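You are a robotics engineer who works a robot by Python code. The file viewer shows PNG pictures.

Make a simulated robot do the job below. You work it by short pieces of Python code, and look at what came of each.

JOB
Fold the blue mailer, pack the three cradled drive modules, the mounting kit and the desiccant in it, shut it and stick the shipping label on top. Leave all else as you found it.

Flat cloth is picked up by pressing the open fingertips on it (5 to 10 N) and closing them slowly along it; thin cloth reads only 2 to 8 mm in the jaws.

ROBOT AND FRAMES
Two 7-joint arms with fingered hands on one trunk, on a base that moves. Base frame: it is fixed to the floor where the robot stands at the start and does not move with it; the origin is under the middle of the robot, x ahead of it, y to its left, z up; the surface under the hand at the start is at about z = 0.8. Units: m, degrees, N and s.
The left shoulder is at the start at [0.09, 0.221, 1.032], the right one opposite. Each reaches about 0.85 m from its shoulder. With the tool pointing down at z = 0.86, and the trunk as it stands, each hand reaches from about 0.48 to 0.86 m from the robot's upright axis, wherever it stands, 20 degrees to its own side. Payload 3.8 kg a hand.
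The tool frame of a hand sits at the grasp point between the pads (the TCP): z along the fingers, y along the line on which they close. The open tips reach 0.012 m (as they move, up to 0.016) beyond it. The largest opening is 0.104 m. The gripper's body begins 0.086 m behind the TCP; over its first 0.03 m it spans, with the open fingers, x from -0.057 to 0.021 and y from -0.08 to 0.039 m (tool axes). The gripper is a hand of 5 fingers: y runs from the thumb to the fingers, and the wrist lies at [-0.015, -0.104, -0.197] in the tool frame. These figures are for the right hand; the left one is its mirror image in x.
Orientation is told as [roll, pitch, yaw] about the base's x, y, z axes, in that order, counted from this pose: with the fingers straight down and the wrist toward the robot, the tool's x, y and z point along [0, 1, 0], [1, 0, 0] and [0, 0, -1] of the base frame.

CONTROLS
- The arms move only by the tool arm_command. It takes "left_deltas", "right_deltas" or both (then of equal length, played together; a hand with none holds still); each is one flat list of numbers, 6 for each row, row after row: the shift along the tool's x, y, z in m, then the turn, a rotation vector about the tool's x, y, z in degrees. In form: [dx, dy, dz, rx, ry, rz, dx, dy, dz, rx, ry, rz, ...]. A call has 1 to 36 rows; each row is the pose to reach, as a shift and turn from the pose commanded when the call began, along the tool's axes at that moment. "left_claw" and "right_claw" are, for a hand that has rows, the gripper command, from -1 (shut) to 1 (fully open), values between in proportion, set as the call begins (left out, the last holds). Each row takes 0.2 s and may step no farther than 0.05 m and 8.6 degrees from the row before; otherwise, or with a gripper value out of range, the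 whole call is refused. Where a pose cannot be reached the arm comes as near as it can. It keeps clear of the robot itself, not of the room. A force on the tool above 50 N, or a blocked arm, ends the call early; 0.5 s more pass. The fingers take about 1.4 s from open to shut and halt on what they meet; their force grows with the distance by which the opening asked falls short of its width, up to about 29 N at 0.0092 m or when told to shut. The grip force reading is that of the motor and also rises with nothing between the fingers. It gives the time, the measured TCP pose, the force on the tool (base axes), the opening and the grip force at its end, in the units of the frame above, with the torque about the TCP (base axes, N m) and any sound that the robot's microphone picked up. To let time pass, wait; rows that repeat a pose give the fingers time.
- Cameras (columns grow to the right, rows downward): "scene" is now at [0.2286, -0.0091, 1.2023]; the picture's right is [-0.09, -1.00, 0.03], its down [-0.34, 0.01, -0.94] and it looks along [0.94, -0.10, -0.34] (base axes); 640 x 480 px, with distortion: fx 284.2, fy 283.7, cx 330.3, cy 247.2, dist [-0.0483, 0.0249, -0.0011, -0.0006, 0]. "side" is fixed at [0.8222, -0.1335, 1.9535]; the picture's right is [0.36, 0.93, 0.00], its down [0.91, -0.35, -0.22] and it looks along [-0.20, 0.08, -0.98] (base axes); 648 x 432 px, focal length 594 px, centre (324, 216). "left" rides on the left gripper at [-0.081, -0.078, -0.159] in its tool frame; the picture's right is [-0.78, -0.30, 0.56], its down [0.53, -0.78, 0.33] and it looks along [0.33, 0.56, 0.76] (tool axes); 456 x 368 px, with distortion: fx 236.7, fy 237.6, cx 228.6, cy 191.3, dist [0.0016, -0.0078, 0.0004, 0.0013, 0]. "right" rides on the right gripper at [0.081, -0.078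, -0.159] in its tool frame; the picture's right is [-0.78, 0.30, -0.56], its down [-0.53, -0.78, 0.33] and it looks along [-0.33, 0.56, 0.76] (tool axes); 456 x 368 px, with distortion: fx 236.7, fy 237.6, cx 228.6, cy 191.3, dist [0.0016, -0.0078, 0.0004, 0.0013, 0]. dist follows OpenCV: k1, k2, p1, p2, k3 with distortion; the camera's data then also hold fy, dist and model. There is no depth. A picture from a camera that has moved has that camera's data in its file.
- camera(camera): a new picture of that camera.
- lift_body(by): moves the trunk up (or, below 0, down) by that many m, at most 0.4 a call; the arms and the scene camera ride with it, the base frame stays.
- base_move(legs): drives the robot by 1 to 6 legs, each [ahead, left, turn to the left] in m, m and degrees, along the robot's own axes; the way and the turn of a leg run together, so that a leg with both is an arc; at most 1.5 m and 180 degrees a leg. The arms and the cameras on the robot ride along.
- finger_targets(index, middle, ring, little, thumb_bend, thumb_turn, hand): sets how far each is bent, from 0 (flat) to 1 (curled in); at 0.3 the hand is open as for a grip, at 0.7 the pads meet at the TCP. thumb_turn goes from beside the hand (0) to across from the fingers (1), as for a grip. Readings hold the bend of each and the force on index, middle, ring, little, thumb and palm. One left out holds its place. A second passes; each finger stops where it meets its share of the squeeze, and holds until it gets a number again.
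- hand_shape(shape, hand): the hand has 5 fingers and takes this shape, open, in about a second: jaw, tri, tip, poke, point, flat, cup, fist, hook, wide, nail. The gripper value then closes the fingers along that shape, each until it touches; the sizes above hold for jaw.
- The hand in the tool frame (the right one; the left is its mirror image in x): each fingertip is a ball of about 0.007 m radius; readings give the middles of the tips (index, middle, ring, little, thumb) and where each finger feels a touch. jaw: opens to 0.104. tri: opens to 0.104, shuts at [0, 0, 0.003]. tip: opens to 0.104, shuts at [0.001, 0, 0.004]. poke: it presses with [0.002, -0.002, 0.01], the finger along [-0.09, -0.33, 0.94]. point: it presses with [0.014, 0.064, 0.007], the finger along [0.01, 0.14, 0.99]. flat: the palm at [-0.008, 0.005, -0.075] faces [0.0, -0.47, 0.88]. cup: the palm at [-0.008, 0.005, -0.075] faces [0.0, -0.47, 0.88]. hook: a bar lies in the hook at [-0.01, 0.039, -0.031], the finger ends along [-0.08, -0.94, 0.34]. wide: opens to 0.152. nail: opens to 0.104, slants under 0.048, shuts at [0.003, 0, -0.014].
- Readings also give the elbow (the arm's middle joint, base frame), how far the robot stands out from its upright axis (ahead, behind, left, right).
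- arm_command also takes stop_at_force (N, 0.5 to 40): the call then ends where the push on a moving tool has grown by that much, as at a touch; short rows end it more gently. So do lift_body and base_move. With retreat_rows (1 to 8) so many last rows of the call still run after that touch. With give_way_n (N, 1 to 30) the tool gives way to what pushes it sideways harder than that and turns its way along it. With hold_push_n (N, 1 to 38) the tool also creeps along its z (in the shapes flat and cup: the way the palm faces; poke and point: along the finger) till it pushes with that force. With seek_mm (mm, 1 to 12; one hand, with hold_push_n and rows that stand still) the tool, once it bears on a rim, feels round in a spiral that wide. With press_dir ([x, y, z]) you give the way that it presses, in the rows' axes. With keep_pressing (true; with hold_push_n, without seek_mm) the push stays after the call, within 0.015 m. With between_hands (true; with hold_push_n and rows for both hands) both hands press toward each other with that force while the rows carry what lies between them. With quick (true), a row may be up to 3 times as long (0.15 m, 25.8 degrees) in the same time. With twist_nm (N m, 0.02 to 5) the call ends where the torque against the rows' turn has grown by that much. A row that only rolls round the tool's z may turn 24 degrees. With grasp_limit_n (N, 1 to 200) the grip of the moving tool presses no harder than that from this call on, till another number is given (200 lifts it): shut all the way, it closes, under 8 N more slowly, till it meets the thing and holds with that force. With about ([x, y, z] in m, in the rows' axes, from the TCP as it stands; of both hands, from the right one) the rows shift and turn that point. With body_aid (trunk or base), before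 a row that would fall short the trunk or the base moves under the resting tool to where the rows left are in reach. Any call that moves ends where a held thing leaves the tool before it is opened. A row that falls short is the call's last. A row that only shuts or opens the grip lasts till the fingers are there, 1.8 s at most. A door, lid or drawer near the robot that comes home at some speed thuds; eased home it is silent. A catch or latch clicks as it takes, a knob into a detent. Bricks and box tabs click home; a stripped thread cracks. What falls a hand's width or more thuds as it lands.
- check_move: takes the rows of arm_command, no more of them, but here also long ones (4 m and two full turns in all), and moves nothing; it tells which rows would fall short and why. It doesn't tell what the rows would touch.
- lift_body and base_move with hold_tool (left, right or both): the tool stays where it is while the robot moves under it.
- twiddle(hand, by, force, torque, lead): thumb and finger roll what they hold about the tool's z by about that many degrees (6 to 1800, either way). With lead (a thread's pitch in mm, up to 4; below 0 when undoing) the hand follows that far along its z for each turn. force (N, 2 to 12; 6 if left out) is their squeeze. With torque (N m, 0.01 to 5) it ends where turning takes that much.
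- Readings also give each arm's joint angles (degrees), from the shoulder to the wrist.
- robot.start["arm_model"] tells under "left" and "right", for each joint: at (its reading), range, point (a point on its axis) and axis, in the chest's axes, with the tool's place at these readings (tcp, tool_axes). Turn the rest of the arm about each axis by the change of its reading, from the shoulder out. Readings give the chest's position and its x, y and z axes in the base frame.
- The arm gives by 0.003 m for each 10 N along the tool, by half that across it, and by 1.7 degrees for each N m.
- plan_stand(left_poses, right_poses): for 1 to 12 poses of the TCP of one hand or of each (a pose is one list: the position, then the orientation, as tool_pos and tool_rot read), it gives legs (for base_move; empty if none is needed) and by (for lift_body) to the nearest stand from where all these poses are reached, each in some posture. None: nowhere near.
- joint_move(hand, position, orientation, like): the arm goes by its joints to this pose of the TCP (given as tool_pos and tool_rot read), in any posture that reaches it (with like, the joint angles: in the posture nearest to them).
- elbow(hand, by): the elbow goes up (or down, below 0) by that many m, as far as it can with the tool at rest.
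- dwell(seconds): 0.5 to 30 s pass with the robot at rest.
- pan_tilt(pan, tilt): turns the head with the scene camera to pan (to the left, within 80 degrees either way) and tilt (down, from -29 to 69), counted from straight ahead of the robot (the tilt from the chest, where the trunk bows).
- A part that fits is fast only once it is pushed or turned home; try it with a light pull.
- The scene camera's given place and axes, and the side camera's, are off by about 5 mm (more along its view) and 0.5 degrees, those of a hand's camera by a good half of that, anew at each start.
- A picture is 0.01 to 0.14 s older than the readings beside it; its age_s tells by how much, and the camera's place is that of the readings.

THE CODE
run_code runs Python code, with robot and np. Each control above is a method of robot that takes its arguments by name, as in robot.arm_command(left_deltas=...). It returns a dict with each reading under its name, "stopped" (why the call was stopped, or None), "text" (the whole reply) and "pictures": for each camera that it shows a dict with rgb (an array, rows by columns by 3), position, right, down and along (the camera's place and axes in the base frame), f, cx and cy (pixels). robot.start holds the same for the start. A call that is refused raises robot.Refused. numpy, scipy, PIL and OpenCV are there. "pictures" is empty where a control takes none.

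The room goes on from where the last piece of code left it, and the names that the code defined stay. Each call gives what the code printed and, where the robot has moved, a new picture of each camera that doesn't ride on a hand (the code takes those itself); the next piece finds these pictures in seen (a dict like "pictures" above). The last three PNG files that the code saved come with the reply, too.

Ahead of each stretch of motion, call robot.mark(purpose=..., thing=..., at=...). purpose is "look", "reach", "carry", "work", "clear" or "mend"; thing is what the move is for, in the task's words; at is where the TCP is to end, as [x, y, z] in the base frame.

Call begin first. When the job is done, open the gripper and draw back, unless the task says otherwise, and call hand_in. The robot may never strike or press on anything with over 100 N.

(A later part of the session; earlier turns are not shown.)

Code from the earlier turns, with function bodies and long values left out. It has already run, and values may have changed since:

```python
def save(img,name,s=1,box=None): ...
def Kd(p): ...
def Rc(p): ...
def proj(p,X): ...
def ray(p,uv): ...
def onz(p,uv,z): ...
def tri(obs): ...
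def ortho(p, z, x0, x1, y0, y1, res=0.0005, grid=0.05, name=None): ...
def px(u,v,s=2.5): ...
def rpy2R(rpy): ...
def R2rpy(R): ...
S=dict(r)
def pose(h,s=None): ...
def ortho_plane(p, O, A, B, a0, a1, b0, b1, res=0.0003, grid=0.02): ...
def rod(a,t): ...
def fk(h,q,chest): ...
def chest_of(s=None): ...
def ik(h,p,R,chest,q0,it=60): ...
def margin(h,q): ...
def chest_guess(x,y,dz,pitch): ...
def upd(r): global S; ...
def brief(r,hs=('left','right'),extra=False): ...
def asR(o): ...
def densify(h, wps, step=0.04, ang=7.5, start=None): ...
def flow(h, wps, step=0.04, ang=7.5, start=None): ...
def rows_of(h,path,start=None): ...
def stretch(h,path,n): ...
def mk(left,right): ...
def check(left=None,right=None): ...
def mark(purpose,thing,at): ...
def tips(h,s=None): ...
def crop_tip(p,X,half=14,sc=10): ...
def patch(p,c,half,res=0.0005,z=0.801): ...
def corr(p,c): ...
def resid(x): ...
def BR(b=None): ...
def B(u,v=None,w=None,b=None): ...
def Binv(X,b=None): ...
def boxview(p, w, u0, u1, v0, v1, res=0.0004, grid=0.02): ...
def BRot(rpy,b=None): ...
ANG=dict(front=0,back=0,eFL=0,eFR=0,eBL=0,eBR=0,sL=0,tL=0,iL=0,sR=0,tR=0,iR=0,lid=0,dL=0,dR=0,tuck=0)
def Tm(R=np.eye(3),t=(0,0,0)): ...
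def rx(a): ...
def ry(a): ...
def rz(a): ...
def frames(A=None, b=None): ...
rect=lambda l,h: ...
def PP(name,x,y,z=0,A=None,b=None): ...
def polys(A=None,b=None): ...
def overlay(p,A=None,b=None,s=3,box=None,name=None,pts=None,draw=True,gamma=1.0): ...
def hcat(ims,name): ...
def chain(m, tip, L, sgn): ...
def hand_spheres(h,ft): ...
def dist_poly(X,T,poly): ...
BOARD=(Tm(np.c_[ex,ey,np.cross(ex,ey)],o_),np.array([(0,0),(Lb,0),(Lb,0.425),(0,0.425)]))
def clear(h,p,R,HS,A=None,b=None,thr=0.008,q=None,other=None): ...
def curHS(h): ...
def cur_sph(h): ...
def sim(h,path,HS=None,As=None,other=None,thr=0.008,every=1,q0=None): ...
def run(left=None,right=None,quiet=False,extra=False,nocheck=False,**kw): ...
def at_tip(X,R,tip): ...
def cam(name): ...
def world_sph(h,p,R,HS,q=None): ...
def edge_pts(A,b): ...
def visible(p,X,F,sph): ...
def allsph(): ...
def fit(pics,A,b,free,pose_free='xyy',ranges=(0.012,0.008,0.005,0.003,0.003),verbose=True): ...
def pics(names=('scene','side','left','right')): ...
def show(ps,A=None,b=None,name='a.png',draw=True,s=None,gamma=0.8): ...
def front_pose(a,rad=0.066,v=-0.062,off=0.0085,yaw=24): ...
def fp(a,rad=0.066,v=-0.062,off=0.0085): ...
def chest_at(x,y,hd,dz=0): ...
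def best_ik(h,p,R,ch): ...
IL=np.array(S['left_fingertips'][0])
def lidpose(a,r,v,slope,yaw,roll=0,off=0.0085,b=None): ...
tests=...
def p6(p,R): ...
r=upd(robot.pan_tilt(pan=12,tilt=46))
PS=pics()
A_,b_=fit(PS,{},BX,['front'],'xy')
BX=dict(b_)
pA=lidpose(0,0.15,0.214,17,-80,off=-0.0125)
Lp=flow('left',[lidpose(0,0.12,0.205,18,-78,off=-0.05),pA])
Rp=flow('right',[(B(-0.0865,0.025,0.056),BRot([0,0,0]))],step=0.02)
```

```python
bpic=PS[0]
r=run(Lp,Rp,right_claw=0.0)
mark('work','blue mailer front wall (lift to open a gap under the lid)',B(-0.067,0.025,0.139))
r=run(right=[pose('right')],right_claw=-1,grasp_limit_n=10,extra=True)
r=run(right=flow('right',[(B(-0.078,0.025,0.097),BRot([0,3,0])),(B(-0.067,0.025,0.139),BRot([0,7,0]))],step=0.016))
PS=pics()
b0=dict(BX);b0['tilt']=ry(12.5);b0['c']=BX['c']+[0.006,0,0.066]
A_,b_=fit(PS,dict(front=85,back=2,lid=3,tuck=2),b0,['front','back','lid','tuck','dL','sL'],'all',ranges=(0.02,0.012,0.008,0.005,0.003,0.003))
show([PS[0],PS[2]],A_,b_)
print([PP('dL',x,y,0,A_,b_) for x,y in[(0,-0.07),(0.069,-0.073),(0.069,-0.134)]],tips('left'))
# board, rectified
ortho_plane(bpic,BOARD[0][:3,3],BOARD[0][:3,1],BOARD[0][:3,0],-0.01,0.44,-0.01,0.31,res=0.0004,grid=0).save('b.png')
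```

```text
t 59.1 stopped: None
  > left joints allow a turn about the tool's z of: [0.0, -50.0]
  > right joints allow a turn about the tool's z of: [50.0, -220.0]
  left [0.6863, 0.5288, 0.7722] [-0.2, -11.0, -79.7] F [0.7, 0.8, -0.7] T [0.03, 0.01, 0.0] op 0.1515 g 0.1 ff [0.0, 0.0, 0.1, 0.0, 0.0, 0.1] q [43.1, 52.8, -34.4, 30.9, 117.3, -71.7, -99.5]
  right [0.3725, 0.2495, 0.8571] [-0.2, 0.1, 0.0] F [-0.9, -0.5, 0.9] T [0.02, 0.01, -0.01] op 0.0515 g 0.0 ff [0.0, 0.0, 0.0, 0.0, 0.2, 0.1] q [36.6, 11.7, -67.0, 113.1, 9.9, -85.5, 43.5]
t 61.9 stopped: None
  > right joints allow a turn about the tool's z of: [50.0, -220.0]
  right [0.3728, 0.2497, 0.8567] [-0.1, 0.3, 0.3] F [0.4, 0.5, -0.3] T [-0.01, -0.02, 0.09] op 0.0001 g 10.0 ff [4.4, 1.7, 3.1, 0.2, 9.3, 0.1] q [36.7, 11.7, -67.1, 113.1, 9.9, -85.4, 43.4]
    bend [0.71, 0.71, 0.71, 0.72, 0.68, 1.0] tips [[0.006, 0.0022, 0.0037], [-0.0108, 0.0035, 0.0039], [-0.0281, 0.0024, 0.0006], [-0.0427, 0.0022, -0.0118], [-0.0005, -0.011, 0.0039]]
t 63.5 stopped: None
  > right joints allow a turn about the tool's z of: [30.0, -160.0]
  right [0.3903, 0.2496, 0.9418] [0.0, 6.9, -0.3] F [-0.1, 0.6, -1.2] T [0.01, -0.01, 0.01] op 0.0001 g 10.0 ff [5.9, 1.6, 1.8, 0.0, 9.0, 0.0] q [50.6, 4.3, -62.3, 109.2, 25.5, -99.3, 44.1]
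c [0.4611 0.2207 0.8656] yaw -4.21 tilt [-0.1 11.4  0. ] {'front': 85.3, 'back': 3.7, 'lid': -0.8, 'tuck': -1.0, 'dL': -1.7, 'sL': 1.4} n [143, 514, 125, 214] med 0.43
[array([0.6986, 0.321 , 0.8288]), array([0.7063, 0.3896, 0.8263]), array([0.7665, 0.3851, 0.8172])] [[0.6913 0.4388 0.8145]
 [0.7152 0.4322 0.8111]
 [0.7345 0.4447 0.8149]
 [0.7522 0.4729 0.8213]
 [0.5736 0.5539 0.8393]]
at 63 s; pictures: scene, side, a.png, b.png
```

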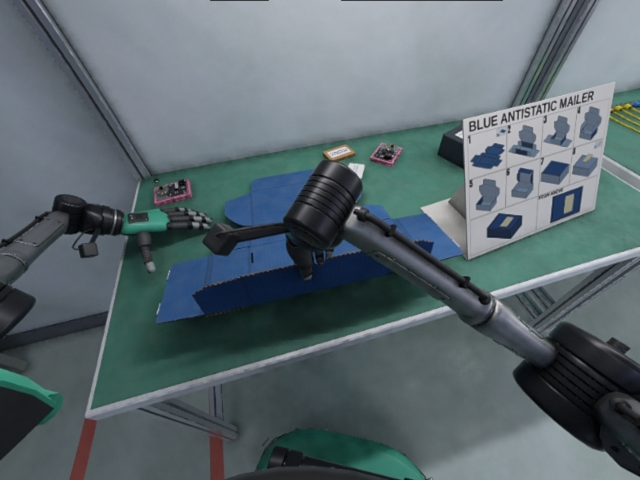

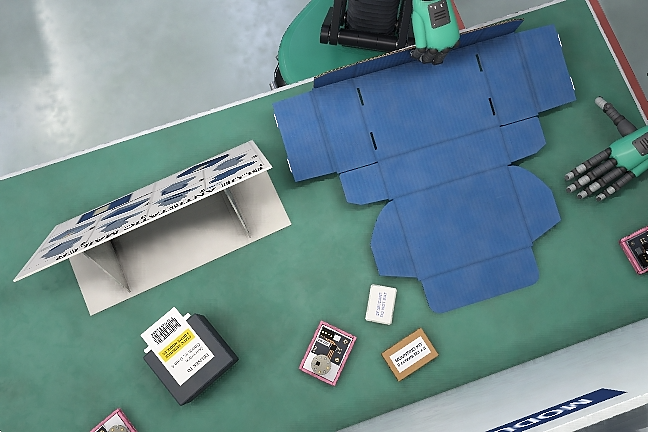

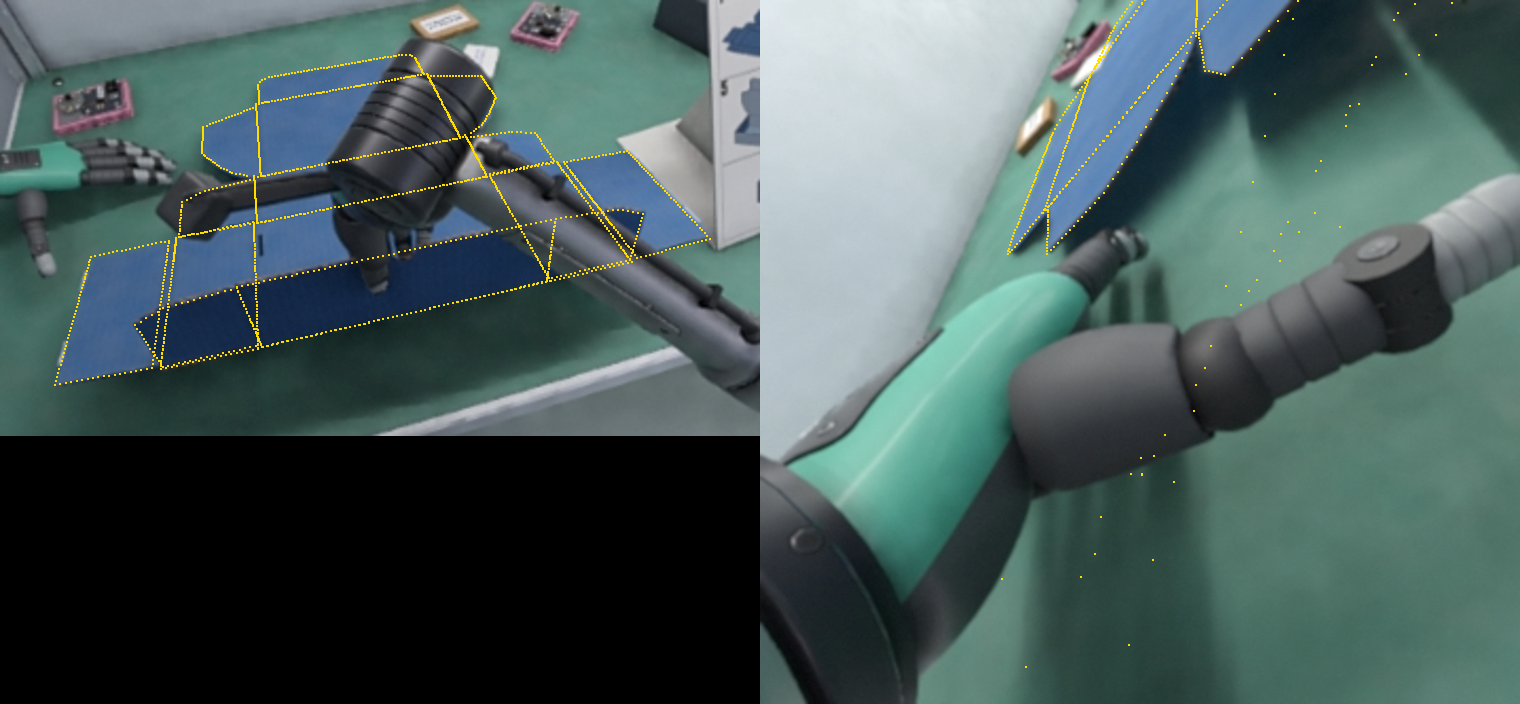

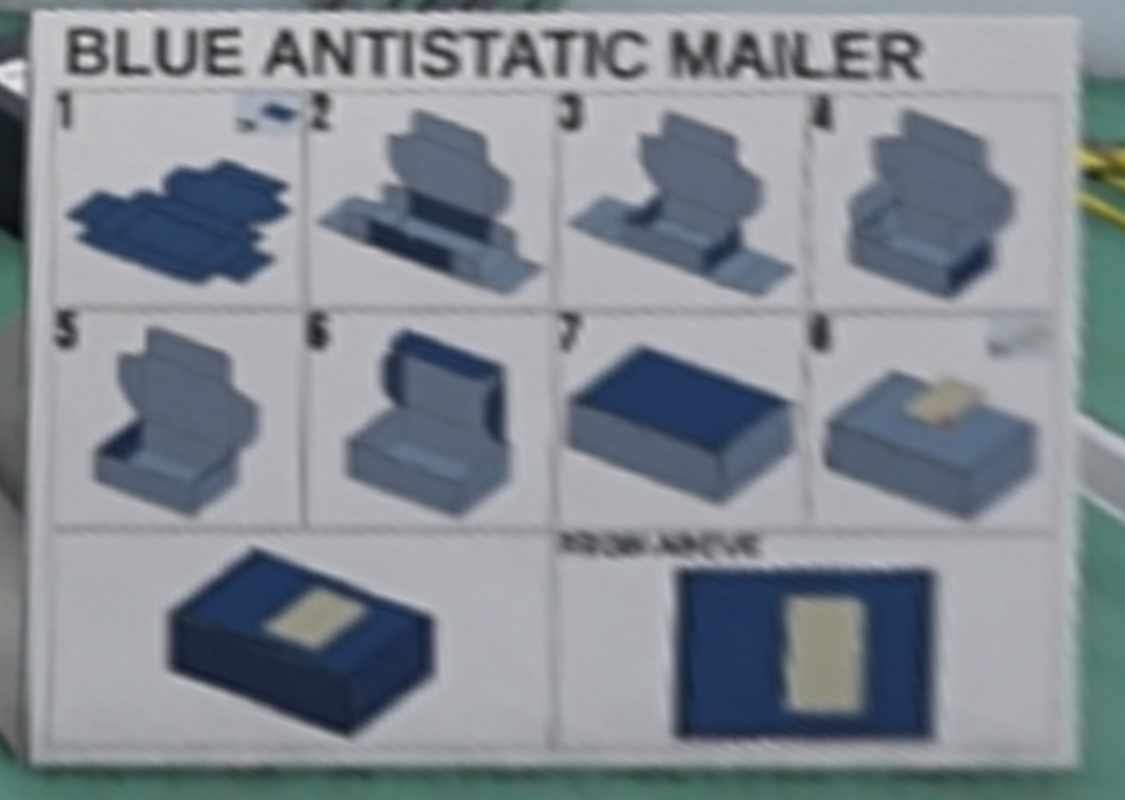

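```python
pB=lidpose(0,0.147,0.122,15,-82,off=-0.0125)
sim('left',[pB],As=A_,thr=0.006)
mark('reach','blue mailer lid (fingers under it)',pB[0])
pr_,Rr=pose('right')
Lp=flow('left',[pB],step=0.012);Rp=flow('right',[(pr_,rz(4.5)@Rr)])
r=run(Lp,Rp)
mark('work','blue mailer front wall (set down)',B(-0.0865,0.025,0.057))
r=run(right=flow('right',[(B(-0.078,0.025,0.097),BRot([0,3,4.5])),(B(-0.0855,0.025,0.057),BRot([0,0,4.5]))],step=0.018))
brief(r,['left'])
PS=pics()
b0=dict(BX);b0['tilt']=ry(-3);b0['c']=BX['c']+[0.0,0,0.004]
A_,b_=fit(PS,dict(front=88,back=7,lid=0,tuck=0,dL=5),b0,['front','back','lid','tuck','dL'],'all',ranges=(0.02,0.012,0.008,0.005,0.003,0.003))
show([PS[1],PS[2]],A_,b_)
```

```text
0 [ 0.23   0.21  -0.032] e0 j4:37 index3-lid:-2 middle3-lid:-8 ring3-lid:1 index3-dL:-4 middle2-dL:-1 middle3-dL:-6 ring2-dL:2 ring3-dL:-5 little3-dL:0 middle3-table:5
t 66.2 stopped: None
  > left joints allow a turn about the tool's z of: [10.0, -40.0]
  > right joints allow a turn about the tool's z of: [110.0, -160.0]
  left [0.6882, 0.4373, 0.7684] [0.1, -12.9, -81.8] F [-0.1, -0.1, -1.2] T [-0.01, 0.01, 0.02] op 0.1515 g 0.2 ff [0.0, 0.2, 0.1, 0.0, 0.1, 0.0] q [43.4, 48.0, -35.4, 38.9, 114.3, -65.2, -93.0]
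  right [0.3893, 0.2497, 0.9411] [0.2, 6.7, 4.1] F [0.3, -0.7, -0.7] T [0.02, -0.04, -0.08] op 0.0001 g 9.8 ff [7.9, 0.6, 0.1, 0.1, 8.2, 0.1] q [56.8, 8.3, -66.7, 109.6, 33.3, -94.3, 45.5]
t 67.7 stopped: None
  > right joints allow a turn about the tool's z of: [60.0, -210.0]
  right [0.3715, 0.2506, 0.8582] [0.0, 0.0, 4.7] F [1.3, 0.1, 1.8] T [0.01, -0.04, -0.12] op 0.0001 g 10.5 ff [9.5, 0.4, 0.0, 0.0, 9.1, 0.0] q [47.3, 16.3, -75.0, 113.5, 18.8, -80.4, 48.7]
t 67.7 stopped: None
  > right joints allow a turn about the tool's z of: [60.0, -210.0]
  left [0.6881, 0.4376, 0.768] [0.5, -13.1, -82.0] F [0.5, 0.6, -1.4] T [-0.07, -0.11, -0.08] op 0.1481 g 0.7 ff [0.1, 0.0, 0.1, 0.0, 1.5, 0.0] q [43.2, 48.0, -35.3, 39.0, 114.4, -65.0, -93.2]
c [0.4604 0.2153 0.8324] yaw 0.52 tilt [ 0.4 -8.   0. ] {'front': 89.1, 'back': -14.7, 'lid': 11.6, 'tuck': 25.6, 'dL': 3.3} n [166, 170, 122, 162] med 0.77
at 68 s; pictures: scene, side, a.png
```

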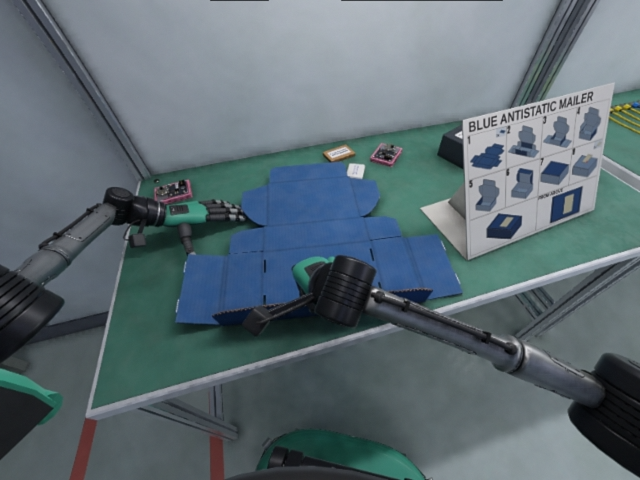

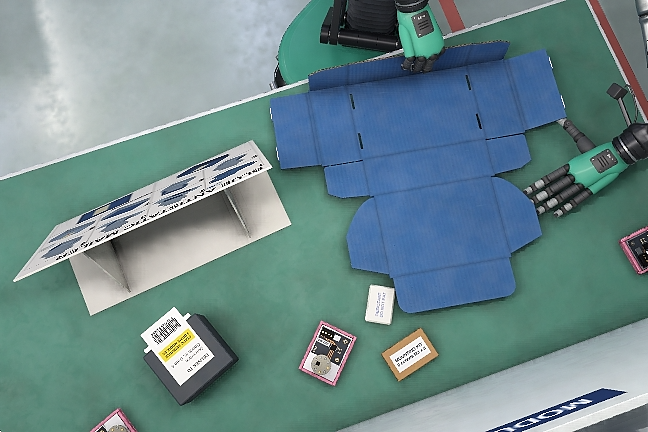

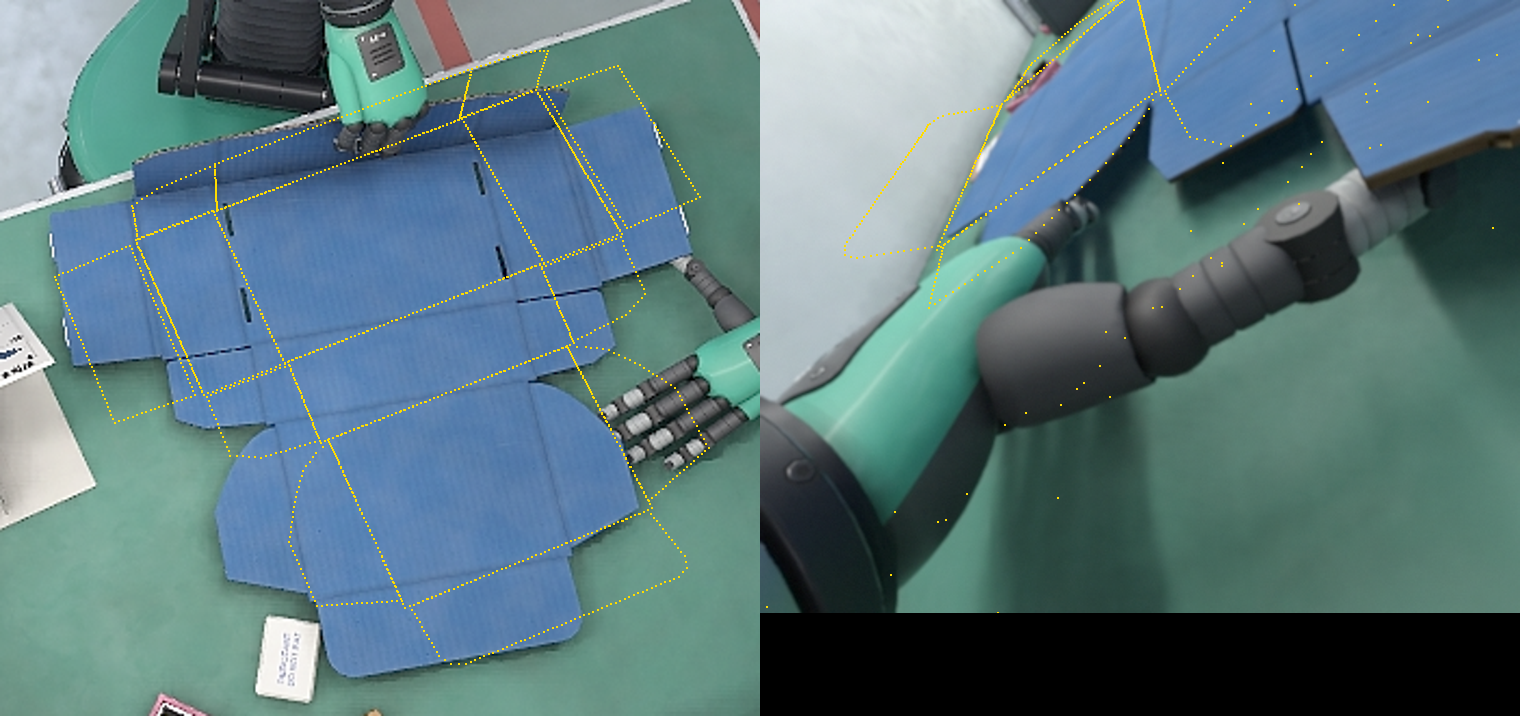

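```python
b0=dict(c=np.array([0.452,0.21,0.816]),yaw=-12,tilt=ry(-4)@rx(3))
A_,b_=fit(PS,dict(front=88,back=-2,lid=0,tuck=0,dL=0),b0,['front','back','lid','tuck','dL','sL','sR'],'all',ranges=(0.025,0.02,0.012,0.008,0.005,0.003,0.003))
show([PS[1],PS[2]],A_,b_);show([PS[0],PS[3]],A_,b_,'b.png')
print([PP('dL',x,y,0,A_,b_) for x,y in[(0,-0.07),(0.069,-0.073),(0.069,-0.134)]],tips('left'))
print(polys(A_,b_)['iL'],polys(A_,b_)['iR'],polys(A_,b_)['base'])
```

```text
c [0.4532 0.2099 0.8075] yaw -11.39 tilt [ 0.6 -4.7  0.1] {'front': 87.9, 'back': -0.2, 'lid': -2.7, 'tuck': -0.7, 'dL': -0.4, 'sL': 8.5, 'sR': 3.1} n [254, 530, 133, 228] med 0.44
[array([0.7038, 0.2797, 0.8249]), array([0.7202, 0.3467, 0.8252]), array([0.78  , 0.3348, 0.8271])] [[0.6888 0.3489 0.8136]
 [0.7126 0.3413 0.8109]
 [0.7323 0.3532 0.8146]
 [0.7509 0.381  0.8203]
 [0.5764 0.4652 0.8324]]
[[0.5738 0.4024 0.8299]
 [0.5846 0.4768 0.8416]
 [0.4302 0.5077 0.8287]
 [0.4135 0.4345 0.8166]] [[ 0.331   0.0167  0.8042]
 [ 0.3187 -0.0582  0.8078]
 [ 0.4731 -0.0891  0.8207]
 [ 0.4912 -0.0153  0.8176]] [[0.3459 0.1009 0.8003]
 [0.5105 0.0679 0.814 ]
 [0.5605 0.319  0.8167]
 [0.3959 0.3519 0.8029]]
at 68 s; pictures: a.png, b.png
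```

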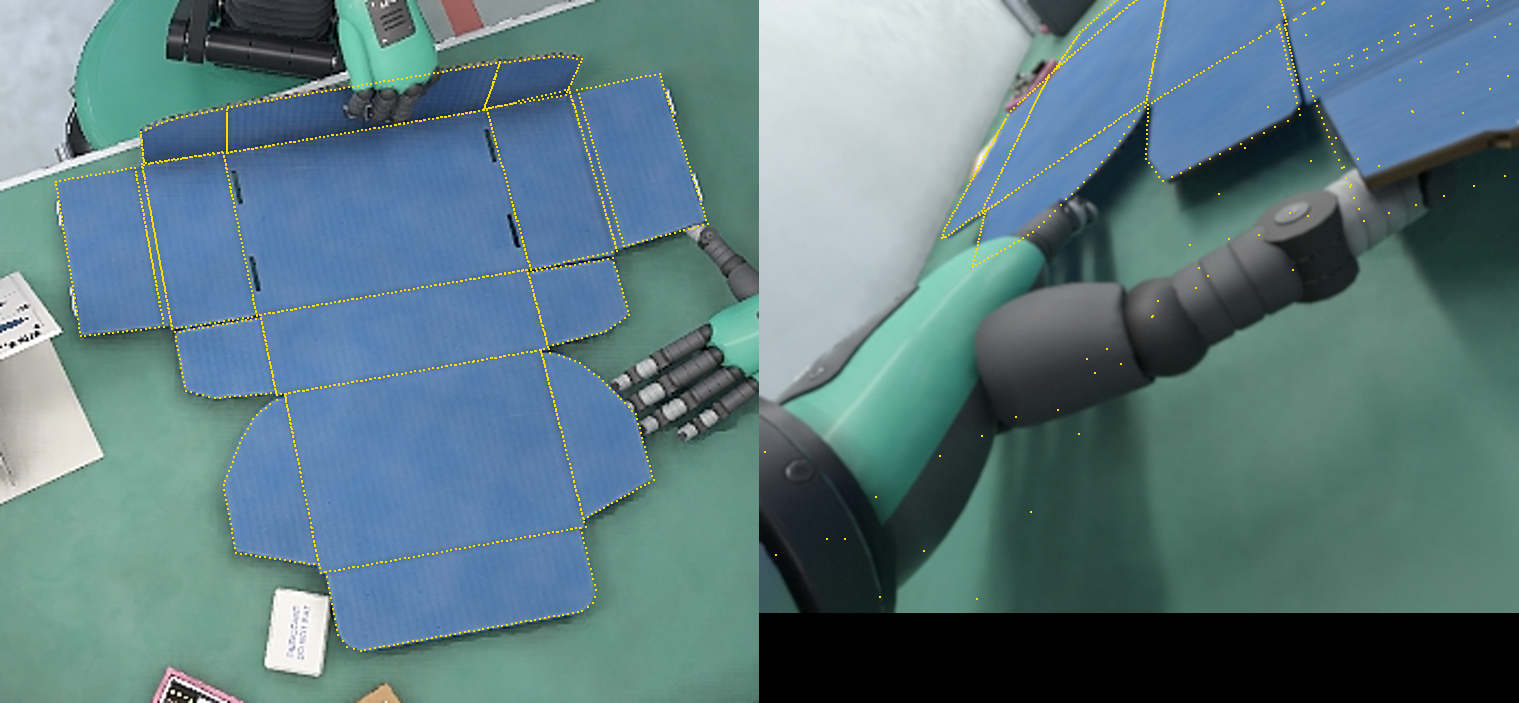

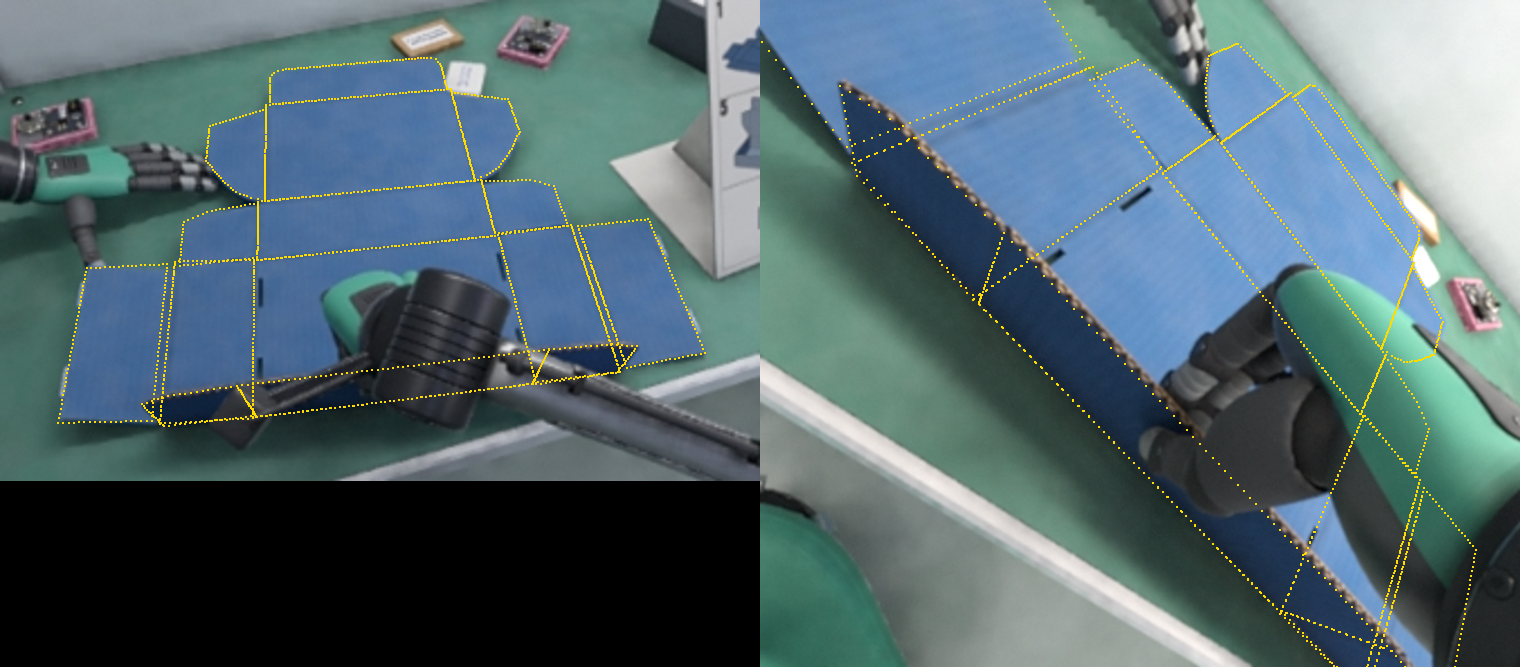

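```python
BX=dict(c=np.array([0.4535,0.2098,0.801]),yaw=-11.4)
print(Binv(tips('left')))
for r_,yw in[(0.145,-78),(0.15,-74),(0.155,-72)]:
    pB=lidpose(0,r_,0.127,15,yw,off=-0.012)
    print(r_,yw,Binv(pB[0]+np.array(S['left_fingertips'])@pB[1].T)[[0,1,4]].round(3).tolist())
    sim('left',flow('left',[pB],step=0.012),As=dict(back=14,lid=-5,dL=10),thr=0.006,every=20);check(flow('left',[pB],step=0.012))
```

```text
[[0.2032 0.1829 0.0126]
 [0.228  0.1801 0.0099]
 [0.2449 0.1956 0.0136]
 [0.2577 0.2266 0.0193]
 [0.07   0.2747 0.0314]]
0.145 -78 [[0.229, 0.127, 0.013], [0.253, 0.121, 0.01], [0.109, 0.235, 0.033]]
0 [ 0.191  0.261 -0.033] e0 j4:32 middle3-table:4
5 [ 0.222  0.215 -0.032] e18 j4:2 index1-dL:-8 index2-dL:-10 index3-dL:-3 palm-dL:6 middle1-dL:-4 middle2-dL:3 ring1-dL:0 ring2-dL:5 little1-dL:-4 little2-dL:-4 middle3-table:4
6 rows: left hand would fall short: row 4, 5, 6 (row 4: the arm is stretched; short by 0.01 m and 1.0 degrees; the last pose is in reach with the trunk moved by -0.15 m; with body_aid the robot looks for a place from which the rows are in reach)
left fingertips at the last pose, as now bent (base frame): [[0.702, 0.287, 0.814], [0.725, 0.277, 0.811], [0.746, 0.286, 0.814], [0.769, 0.311, 0.82], [0.608, 0.417, 0.835]]
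0.15 -74 [[0.234, 0.127, 0.013], [0.259, 0.122, 0.01], [0.107, 0.226, 0.033]]
0 [ 0.191  0.26  -0.033] e0 j4:34 middle3-table:4
5 [ 0.221  0.214 -0.032] e5 j4:9 index1-dL:-9 index2-dL:-9 index3-dL:-3 palm-dL:6 middle1-dL:-4 middle2-dL:4 ring1-dL:1 ring2-dL:6 little1-dL:-2 little2-dL:-2 middle3-table:4
6 rows: left hand would fall short: row 5, 6 (row 5: the arm is stretched; short by 0.007 m and 0.0 degrees; the last pose is in reach with the trunk moved by -0.1 m; with body_aid the robot looks for a place from which the rows are in reach)
left fingertips at the last pose, as now bent (base frame): [[0.707, 0.286, 0.814], [0.731, 0.277, 0.811], [0.751, 0.288, 0.814], [0.772, 0.314, 0.82], [0.604, 0.409, 0.835]]
0.155 -72 [[0.239, 0.127, 0.013], [0.264, 0.123, 0.01], [0.108, 0.222, 0.033]]
0 [ 0.191  0.26  -0.033] e0 j4:34 index2-dL:6 index3-dL:6 middle3-table:4
5 [ 0.223  0.214 -0.032] e3 j4:9 palm-dL:5 index1-dL:-10 index2-dL:-9 index3-dL:-2 middle1-dL:-3 middle2-dL:4 ring1-dL:2 little1-dL:-1 little2-dL:-1 middle3-table:4
6 rows: left hand would fall short: row 6 (row 6: the arm is stretched; short by 0.012 m and 0.0 degrees; the last pose is in reach with the trunk moved by -0.1 m; with body_aid the robot looks for a place from which the rows are in reach)
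left fingertips at the last pose, as now bent (base frame): [[0.712, 0.285, 0.814], [0.736, 0.277, 0.811], [0.756, 0.288, 0.814], [0.776, 0.316, 0.82], [0.604, 0.405, 0.835]]
at 68 s; pictures: scene, side
```

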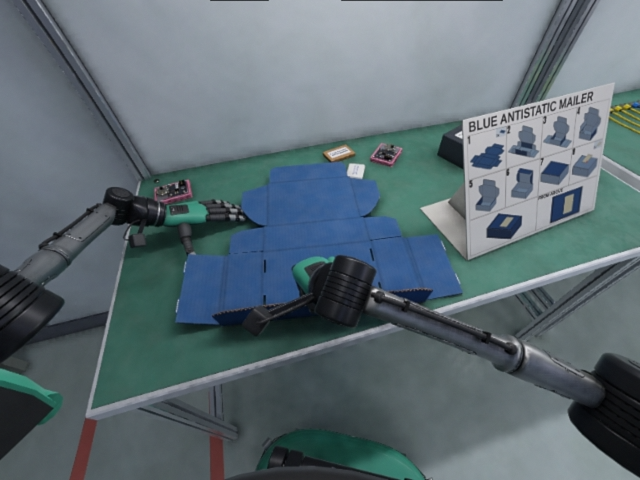

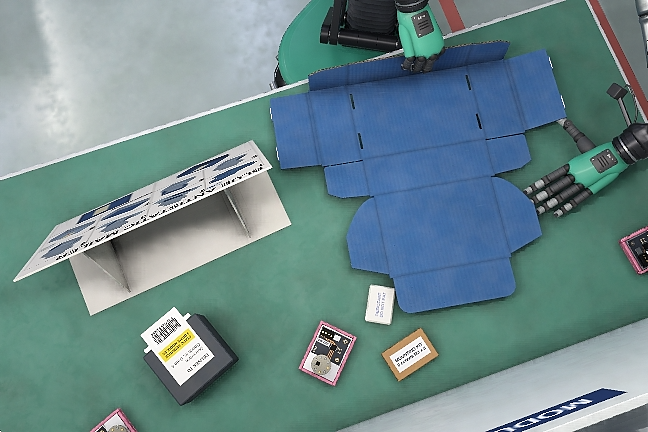

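```python
pB=lidpose(0,0.141,0.147,15,-75,off=-0.012)
print(Binv(pB[0]+np.array(S['left_fingertips'])@pB[1].T)[[0,1,4]].round(3).tolist())
Lp=flow('left',[pB],step=0.008)
t=check(Lp)['text']
if 'fall short' not in t:
    mark('mend','blue mailer (hold its front edge down)',pose('right')[0])
    r=run(right=[pose('right')]*4,right_claw=-1,grasp_limit_n=24,hold_push_n=11,keep_pressing=True)
    mark('mend','blue mailer lid (fingers under it)',pB[0])
    r=run(left=Lp);brief(r,['right'])
    PS=pics()
    A_,b_=fit(PS,A_,b_,['front','back','lid','tuck','dL','sL','sR'],'all',ranges=(0.02,0.012,0.008,0.005,0.003,0.003))
    show([PS[1],PS[2]],A_,b_)
```

```text
[[0.225, 0.147, 0.013], [0.249, 0.142, 0.01], [0.1, 0.249, 0.033]]
6 rows: left hand would fall short: row 5, 6 (row 5: the arm is stretched; short by 0.006 m and 1.0 degrees; the last pose is in reach with the trunk moved by -0.1 m; with body_aid the robot looks for a place from which the rows are in reach)
left fingertips at the last pose, as now bent (base frame): [[0.702, 0.308, 0.814], [0.726, 0.298, 0.811], [0.746, 0.308, 0.814], [0.768, 0.335, 0.82], [0.601, 0.433, 0.835]]
at 68 s; pictures: scene, side
```

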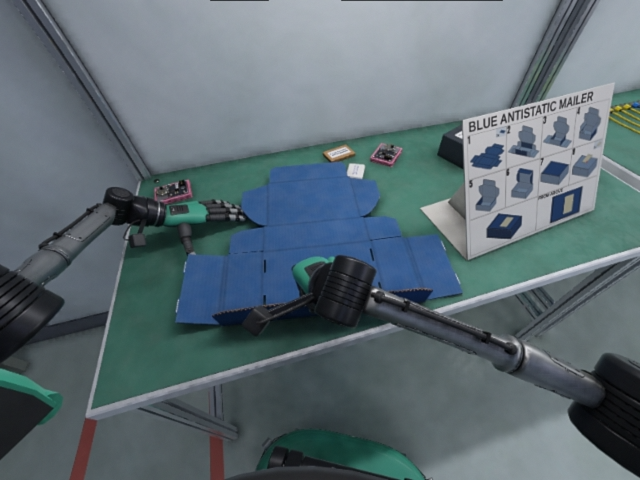

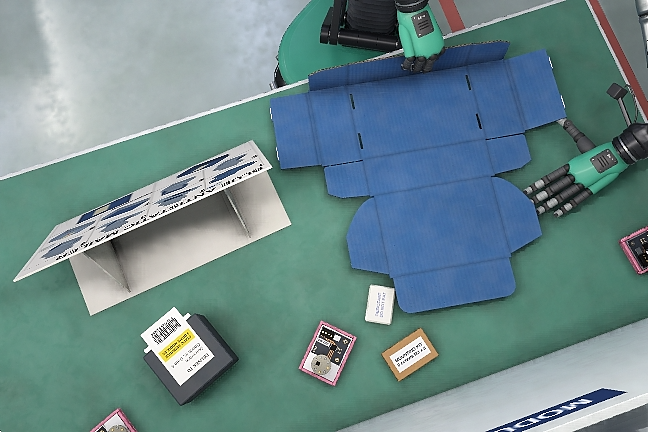

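```python
pB=lidpose(0,0.143,0.128,15,-78,off=-0.012)
tests=[('left',*pB),('left',*lidpose(142,0.115,0.12,10,-90)),('right',B(0.01,0.03,0.013),BRot([0,0,40])),('right',B(-0.105,0.09,0.016),BRot([0,-30,35])),('right',B(-0.09,0.08,0.11),BRot([0,-15,35]))]
for st in [(0.035,0.34,-35),(0.045,0.33,-35)]:
    o=[]
    for h,p,R in tests:
        b=best_ik(h,p,R,chest_at(*st));o.append('%s%.0f/%.0f'%(h[0],b[0][1] if b[0][0] else b[0][1]*1000,b[1][3]))
    print(st,o)
mark('mend','blue mailer lid (reach)',pose('left')[0])
r=upd(robot.base_move(legs=[[0.032,0.024,-5]],hold_tool='both'));brief(r);print(r['robot x, y, heading'])
PS=pics()
A_,b_=fit(PS,A_,b_,['front','back','lid','tuck','dL','sL','sR'],'all')
Lp=flow('left',[pB],step=0.008);check(Lp);
```

```text
(0.035, 0.34, -35) ['l45/47', 'l38/106', 'r33/89', 'r29/115', 'r20/124']
(0.045, 0.33, -35) ['l50/52', 'l36/108', 'r34/92', 'r28/116', 'r19/125']
t 69.8 stopped: None
  left [0.6886, 0.4377, 0.7683] [0.5, -13.1, -82.3] F [0.6, -0.1, -1.7] T [-0.05, -0.11, -0.05] op 0.1465 g 0.2 ff [0.0, 0.2, 0.0, 0.1, 1.0, 0.0] q [19.2, 64.0, -28.8, 63.6, 127.6, -53.2, -89.7]
  right [0.3713, 0.2502, 0.8585] [0.1, 0.0, 4.7] F [-0.1, 0.2, 1.7] T [0.02, -0.02, -0.08] op 0.0001 g 9.8 ff [9.3, 0.5, 0.0, 0.0, 9.9, 0.1] q [46.4, 17.3, -78.5, 118.7, 18.1, -80.9, 48.5]
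[0.0399, 0.3355, -35.2]
c [0.4501 0.2087 0.8051] yaw -11.91 tilt [ 0.2 -4.9  0.1] {'front': 89.4, 'back': 0.1, 'lid': -3.7, 'tuck': -0.2, 'dL': -0.5, 'sL': 10.5, 'sR': 3.2} n [280, 516, 133, 226] med 0.46
8 rows: every row is in reach
left fingertips at the last pose, as now bent (base frame): [[0.7, 0.289, 0.814], [0.723, 0.279, 0.811], [0.744, 0.288, 0.814], [0.767, 0.313, 0.821], [0.604, 0.417, 0.839]]
at 70 s; pictures: scene, side
```

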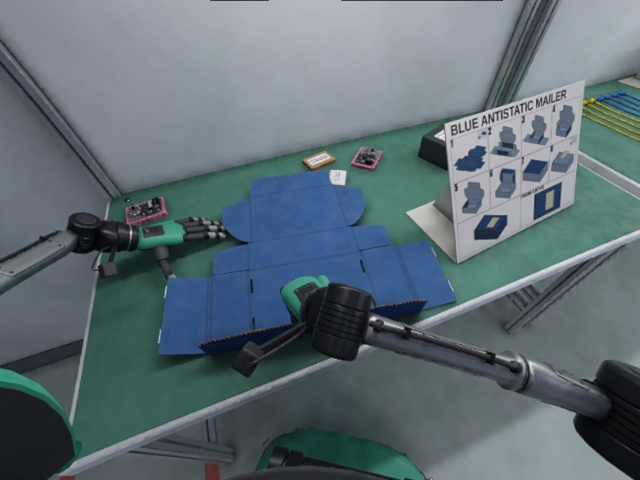

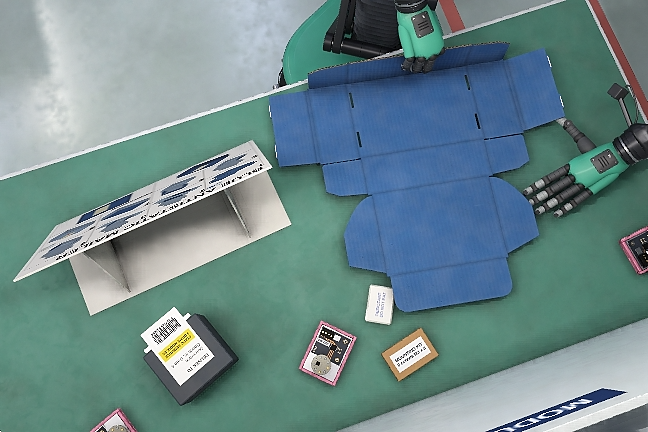

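```python
mark('mend','blue mailer (hold its front edge down)',pose('right')[0])
r=run(right=[pose('right')]*4,right_claw=-1,grasp_limit_n=24,hold_push_n=11,keep_pressing=True)
BX=dict(c=np.array([0.451,0.2087,0.801]),yaw=-11.9)
pB=lidpose(0,0.143,0.130,15,-78,off=-0.012)
mark('mend','blue mailer lid (fingers under it)',pB[0])
r=run(left=flow('left',[pB],step=0.008));brief(r,['right'])
PS=pics()
A_,b_=fit(PS,{**A_,'sL':2},b_,['front','back','lid','tuck','dL','sL','sR'],'all',ranges=(0.02,0.012,0.008,0.005,0.003,0.003))
show([PS[1],PS[2]],A_,b_)
```

```text
t 71.2 stopped: None
  > right joints allow a turn about the tool's z of: [60.0, -220.0]
  right [0.3727, 0.2504, 0.8571] [0.1, -0.4, 4.6] F [-1.2, -4.0, 11.4] T [-0.01, -0.06, -0.1] op 0.0001 g 24.0 ff [19.2, 4.4, 0.2, 0.0, 23.2, 0.0] q [46.2, 17.4, -78.5, 118.5, 17.6, -80.4, 48.5]
t 73.6 stopped: None
  > left joints allow a turn about the tool's z of: [20.0, -40.0]
  left [0.7094, 0.3774, 0.7697] [0.0, -13.0, -89.6] F [-0.4, 0.8, -0.3] T [0.02, -0.02, -0.03] op 0.1514 g 0.1 ff [0.4, 0.6, 0.0, 0.1, 0.1, 0.0] q [37.6, 51.8, -35.2, 48.8, 116.5, -63.4, -90.9]
t 73.6 stopped: None
  > left joints allow a turn about the tool's z of: [20.0, -40.0]
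  right [0.3721, 0.2517, 0.857] [0.2, -0.5, 4.7] F [-0.8, -1.8, 9.9] T [0.0, -0.03, -0.1] op 0.0001 g 23.9 ff [19.1, 4.6, 0.1, 0.1, 23.2, 0.1] q [46.1, 17.4, -78.6, 118.5, 17.5, -80.3, 48.6]
c [0.4492 0.207  0.8103] yaw -13.41 tilt [-0.1 -8.6  0.1] {'front': 93.2, 'back': 1.8, 'lid': -2.5, 'tuck': -1.8, 'dL': 4.1, 'sL': 3.1, 'sR': 2.5} n [307, 530, 135, 230] med 0.45
at 74 s; pictures: scene, side, a.png
```

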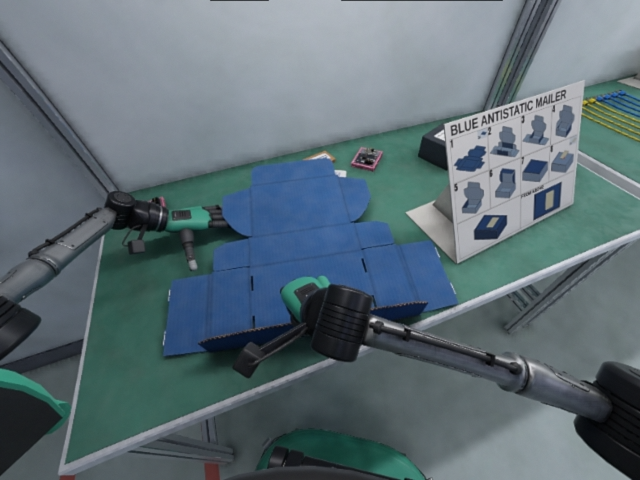

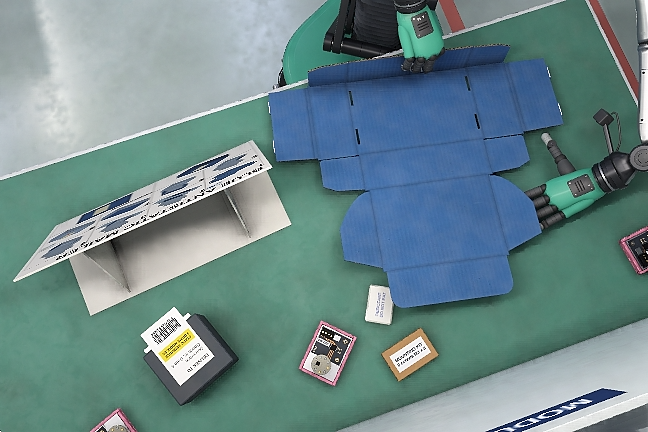

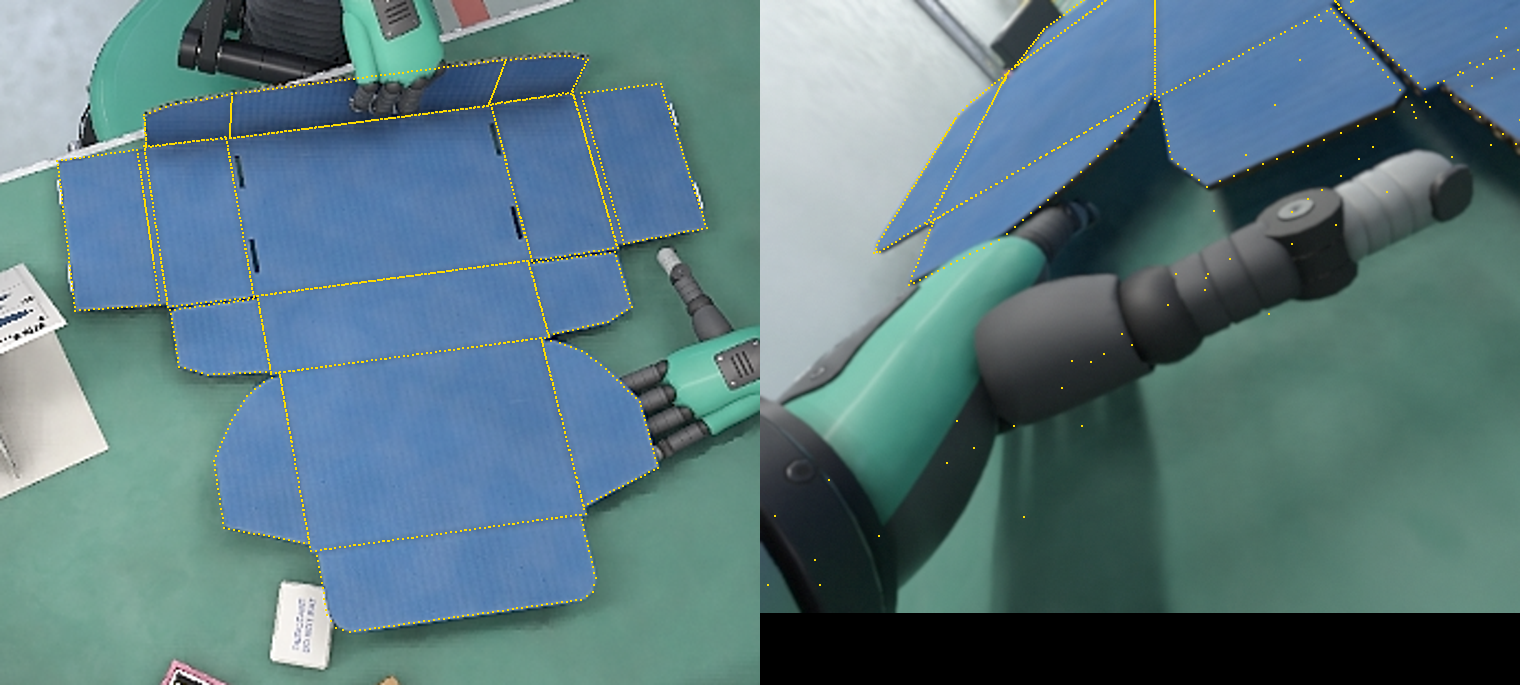

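```python
BX=dict(c=np.array([0.451,0.2068,0.801]),yaw=-13.4)
pr_,Rr=pose('right')
mark('reach','blue mailer base (hold down)',B(0.005,0.035,0.012))
r=run(right=[(pr_+[0,0,0.001],Rr)]*3,right_claw=-0.5,quiet=True)
Rp=flow('right',[(pr_+[0,0,0.045],Rr),(B(-0.04,0.033,0.098),BRot([0,0,28])),(B(0.005,0.035,0.035),BRot([0,0,40]))],step=0.03)
r=run(right=Rp)
r=run(right=[pose('right')]*8,hold_push_n=22,keep_pressing=True);brief(r,['left'])
PS=pics()
A_,b_=fit(PS,dict(front=88,back=14,lid=-3,dL=12),BX,['front','back','lid','tuck','dL'],'xy',ranges=(0.02,0.012,0.008,0.005,0.003,0.003))
show([PS[1],PS[2]],A_,b_)
```

```text
t 77.4 stopped: None
  > right joints allow a turn about the tool's z of: [80.0, -100.0]
  right [0.4632, 0.242, 0.8375] [-0.1, 0.1, 26.5] F [-4.7, 0.4, 5.5] T [-0.03, 0.12, -0.03] op 0.0273 g 0.1 ff [0.0, 0.1, 0.1, 0.0, 6.3, 0.0] q [54.0, 10.0, -75.1, 93.8, 40.4, -61.5, 15.6]
t 79.4 stopped: None
  > right joints allow a turn about the tool's z of: [80.0, -90.0]
  right [0.4626, 0.2447, 0.8244] [0.1, 0.3, 26.3] F [-6.9, 0.5, 18.7] T [-0.08, 0.55, -0.27] op 0.0292 g 4.8 ff [3.6, 0.1, 0.0, 0.0, 17.2, 0.0] q [53.1, 9.5, -75.6, 92.2, 39.7, -60.3, 15.5]
t 79.4 stopped: None
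  > right joints allow a turn about the tool's z of: [80.0, -90.0]
  left [0.7102, 0.3769, 0.771] [-0.1, -13.2, -89.3] F [4.6, 1.1, -1.1] T [-0.14, 0.19, 0.07] op 0.1472 g 3.4 ff [4.1, 0.0, 0.1, 0.0, 1.8, 0.1] q [37.7, 51.7, -35.0, 48.5, 116.7, -63.5, -90.9]
c [0.4379 0.195  0.801 ] yaw -12.98 tilt [0. 0. 0.] {'front': 96.3, 'back': 13.9, 'lid': -1.8, 'tuck': 1.3, 'dL': 17.6} n [59, 185, 75, 80] med 0.64
at 79 s; pictures: scene, side, a.png
```

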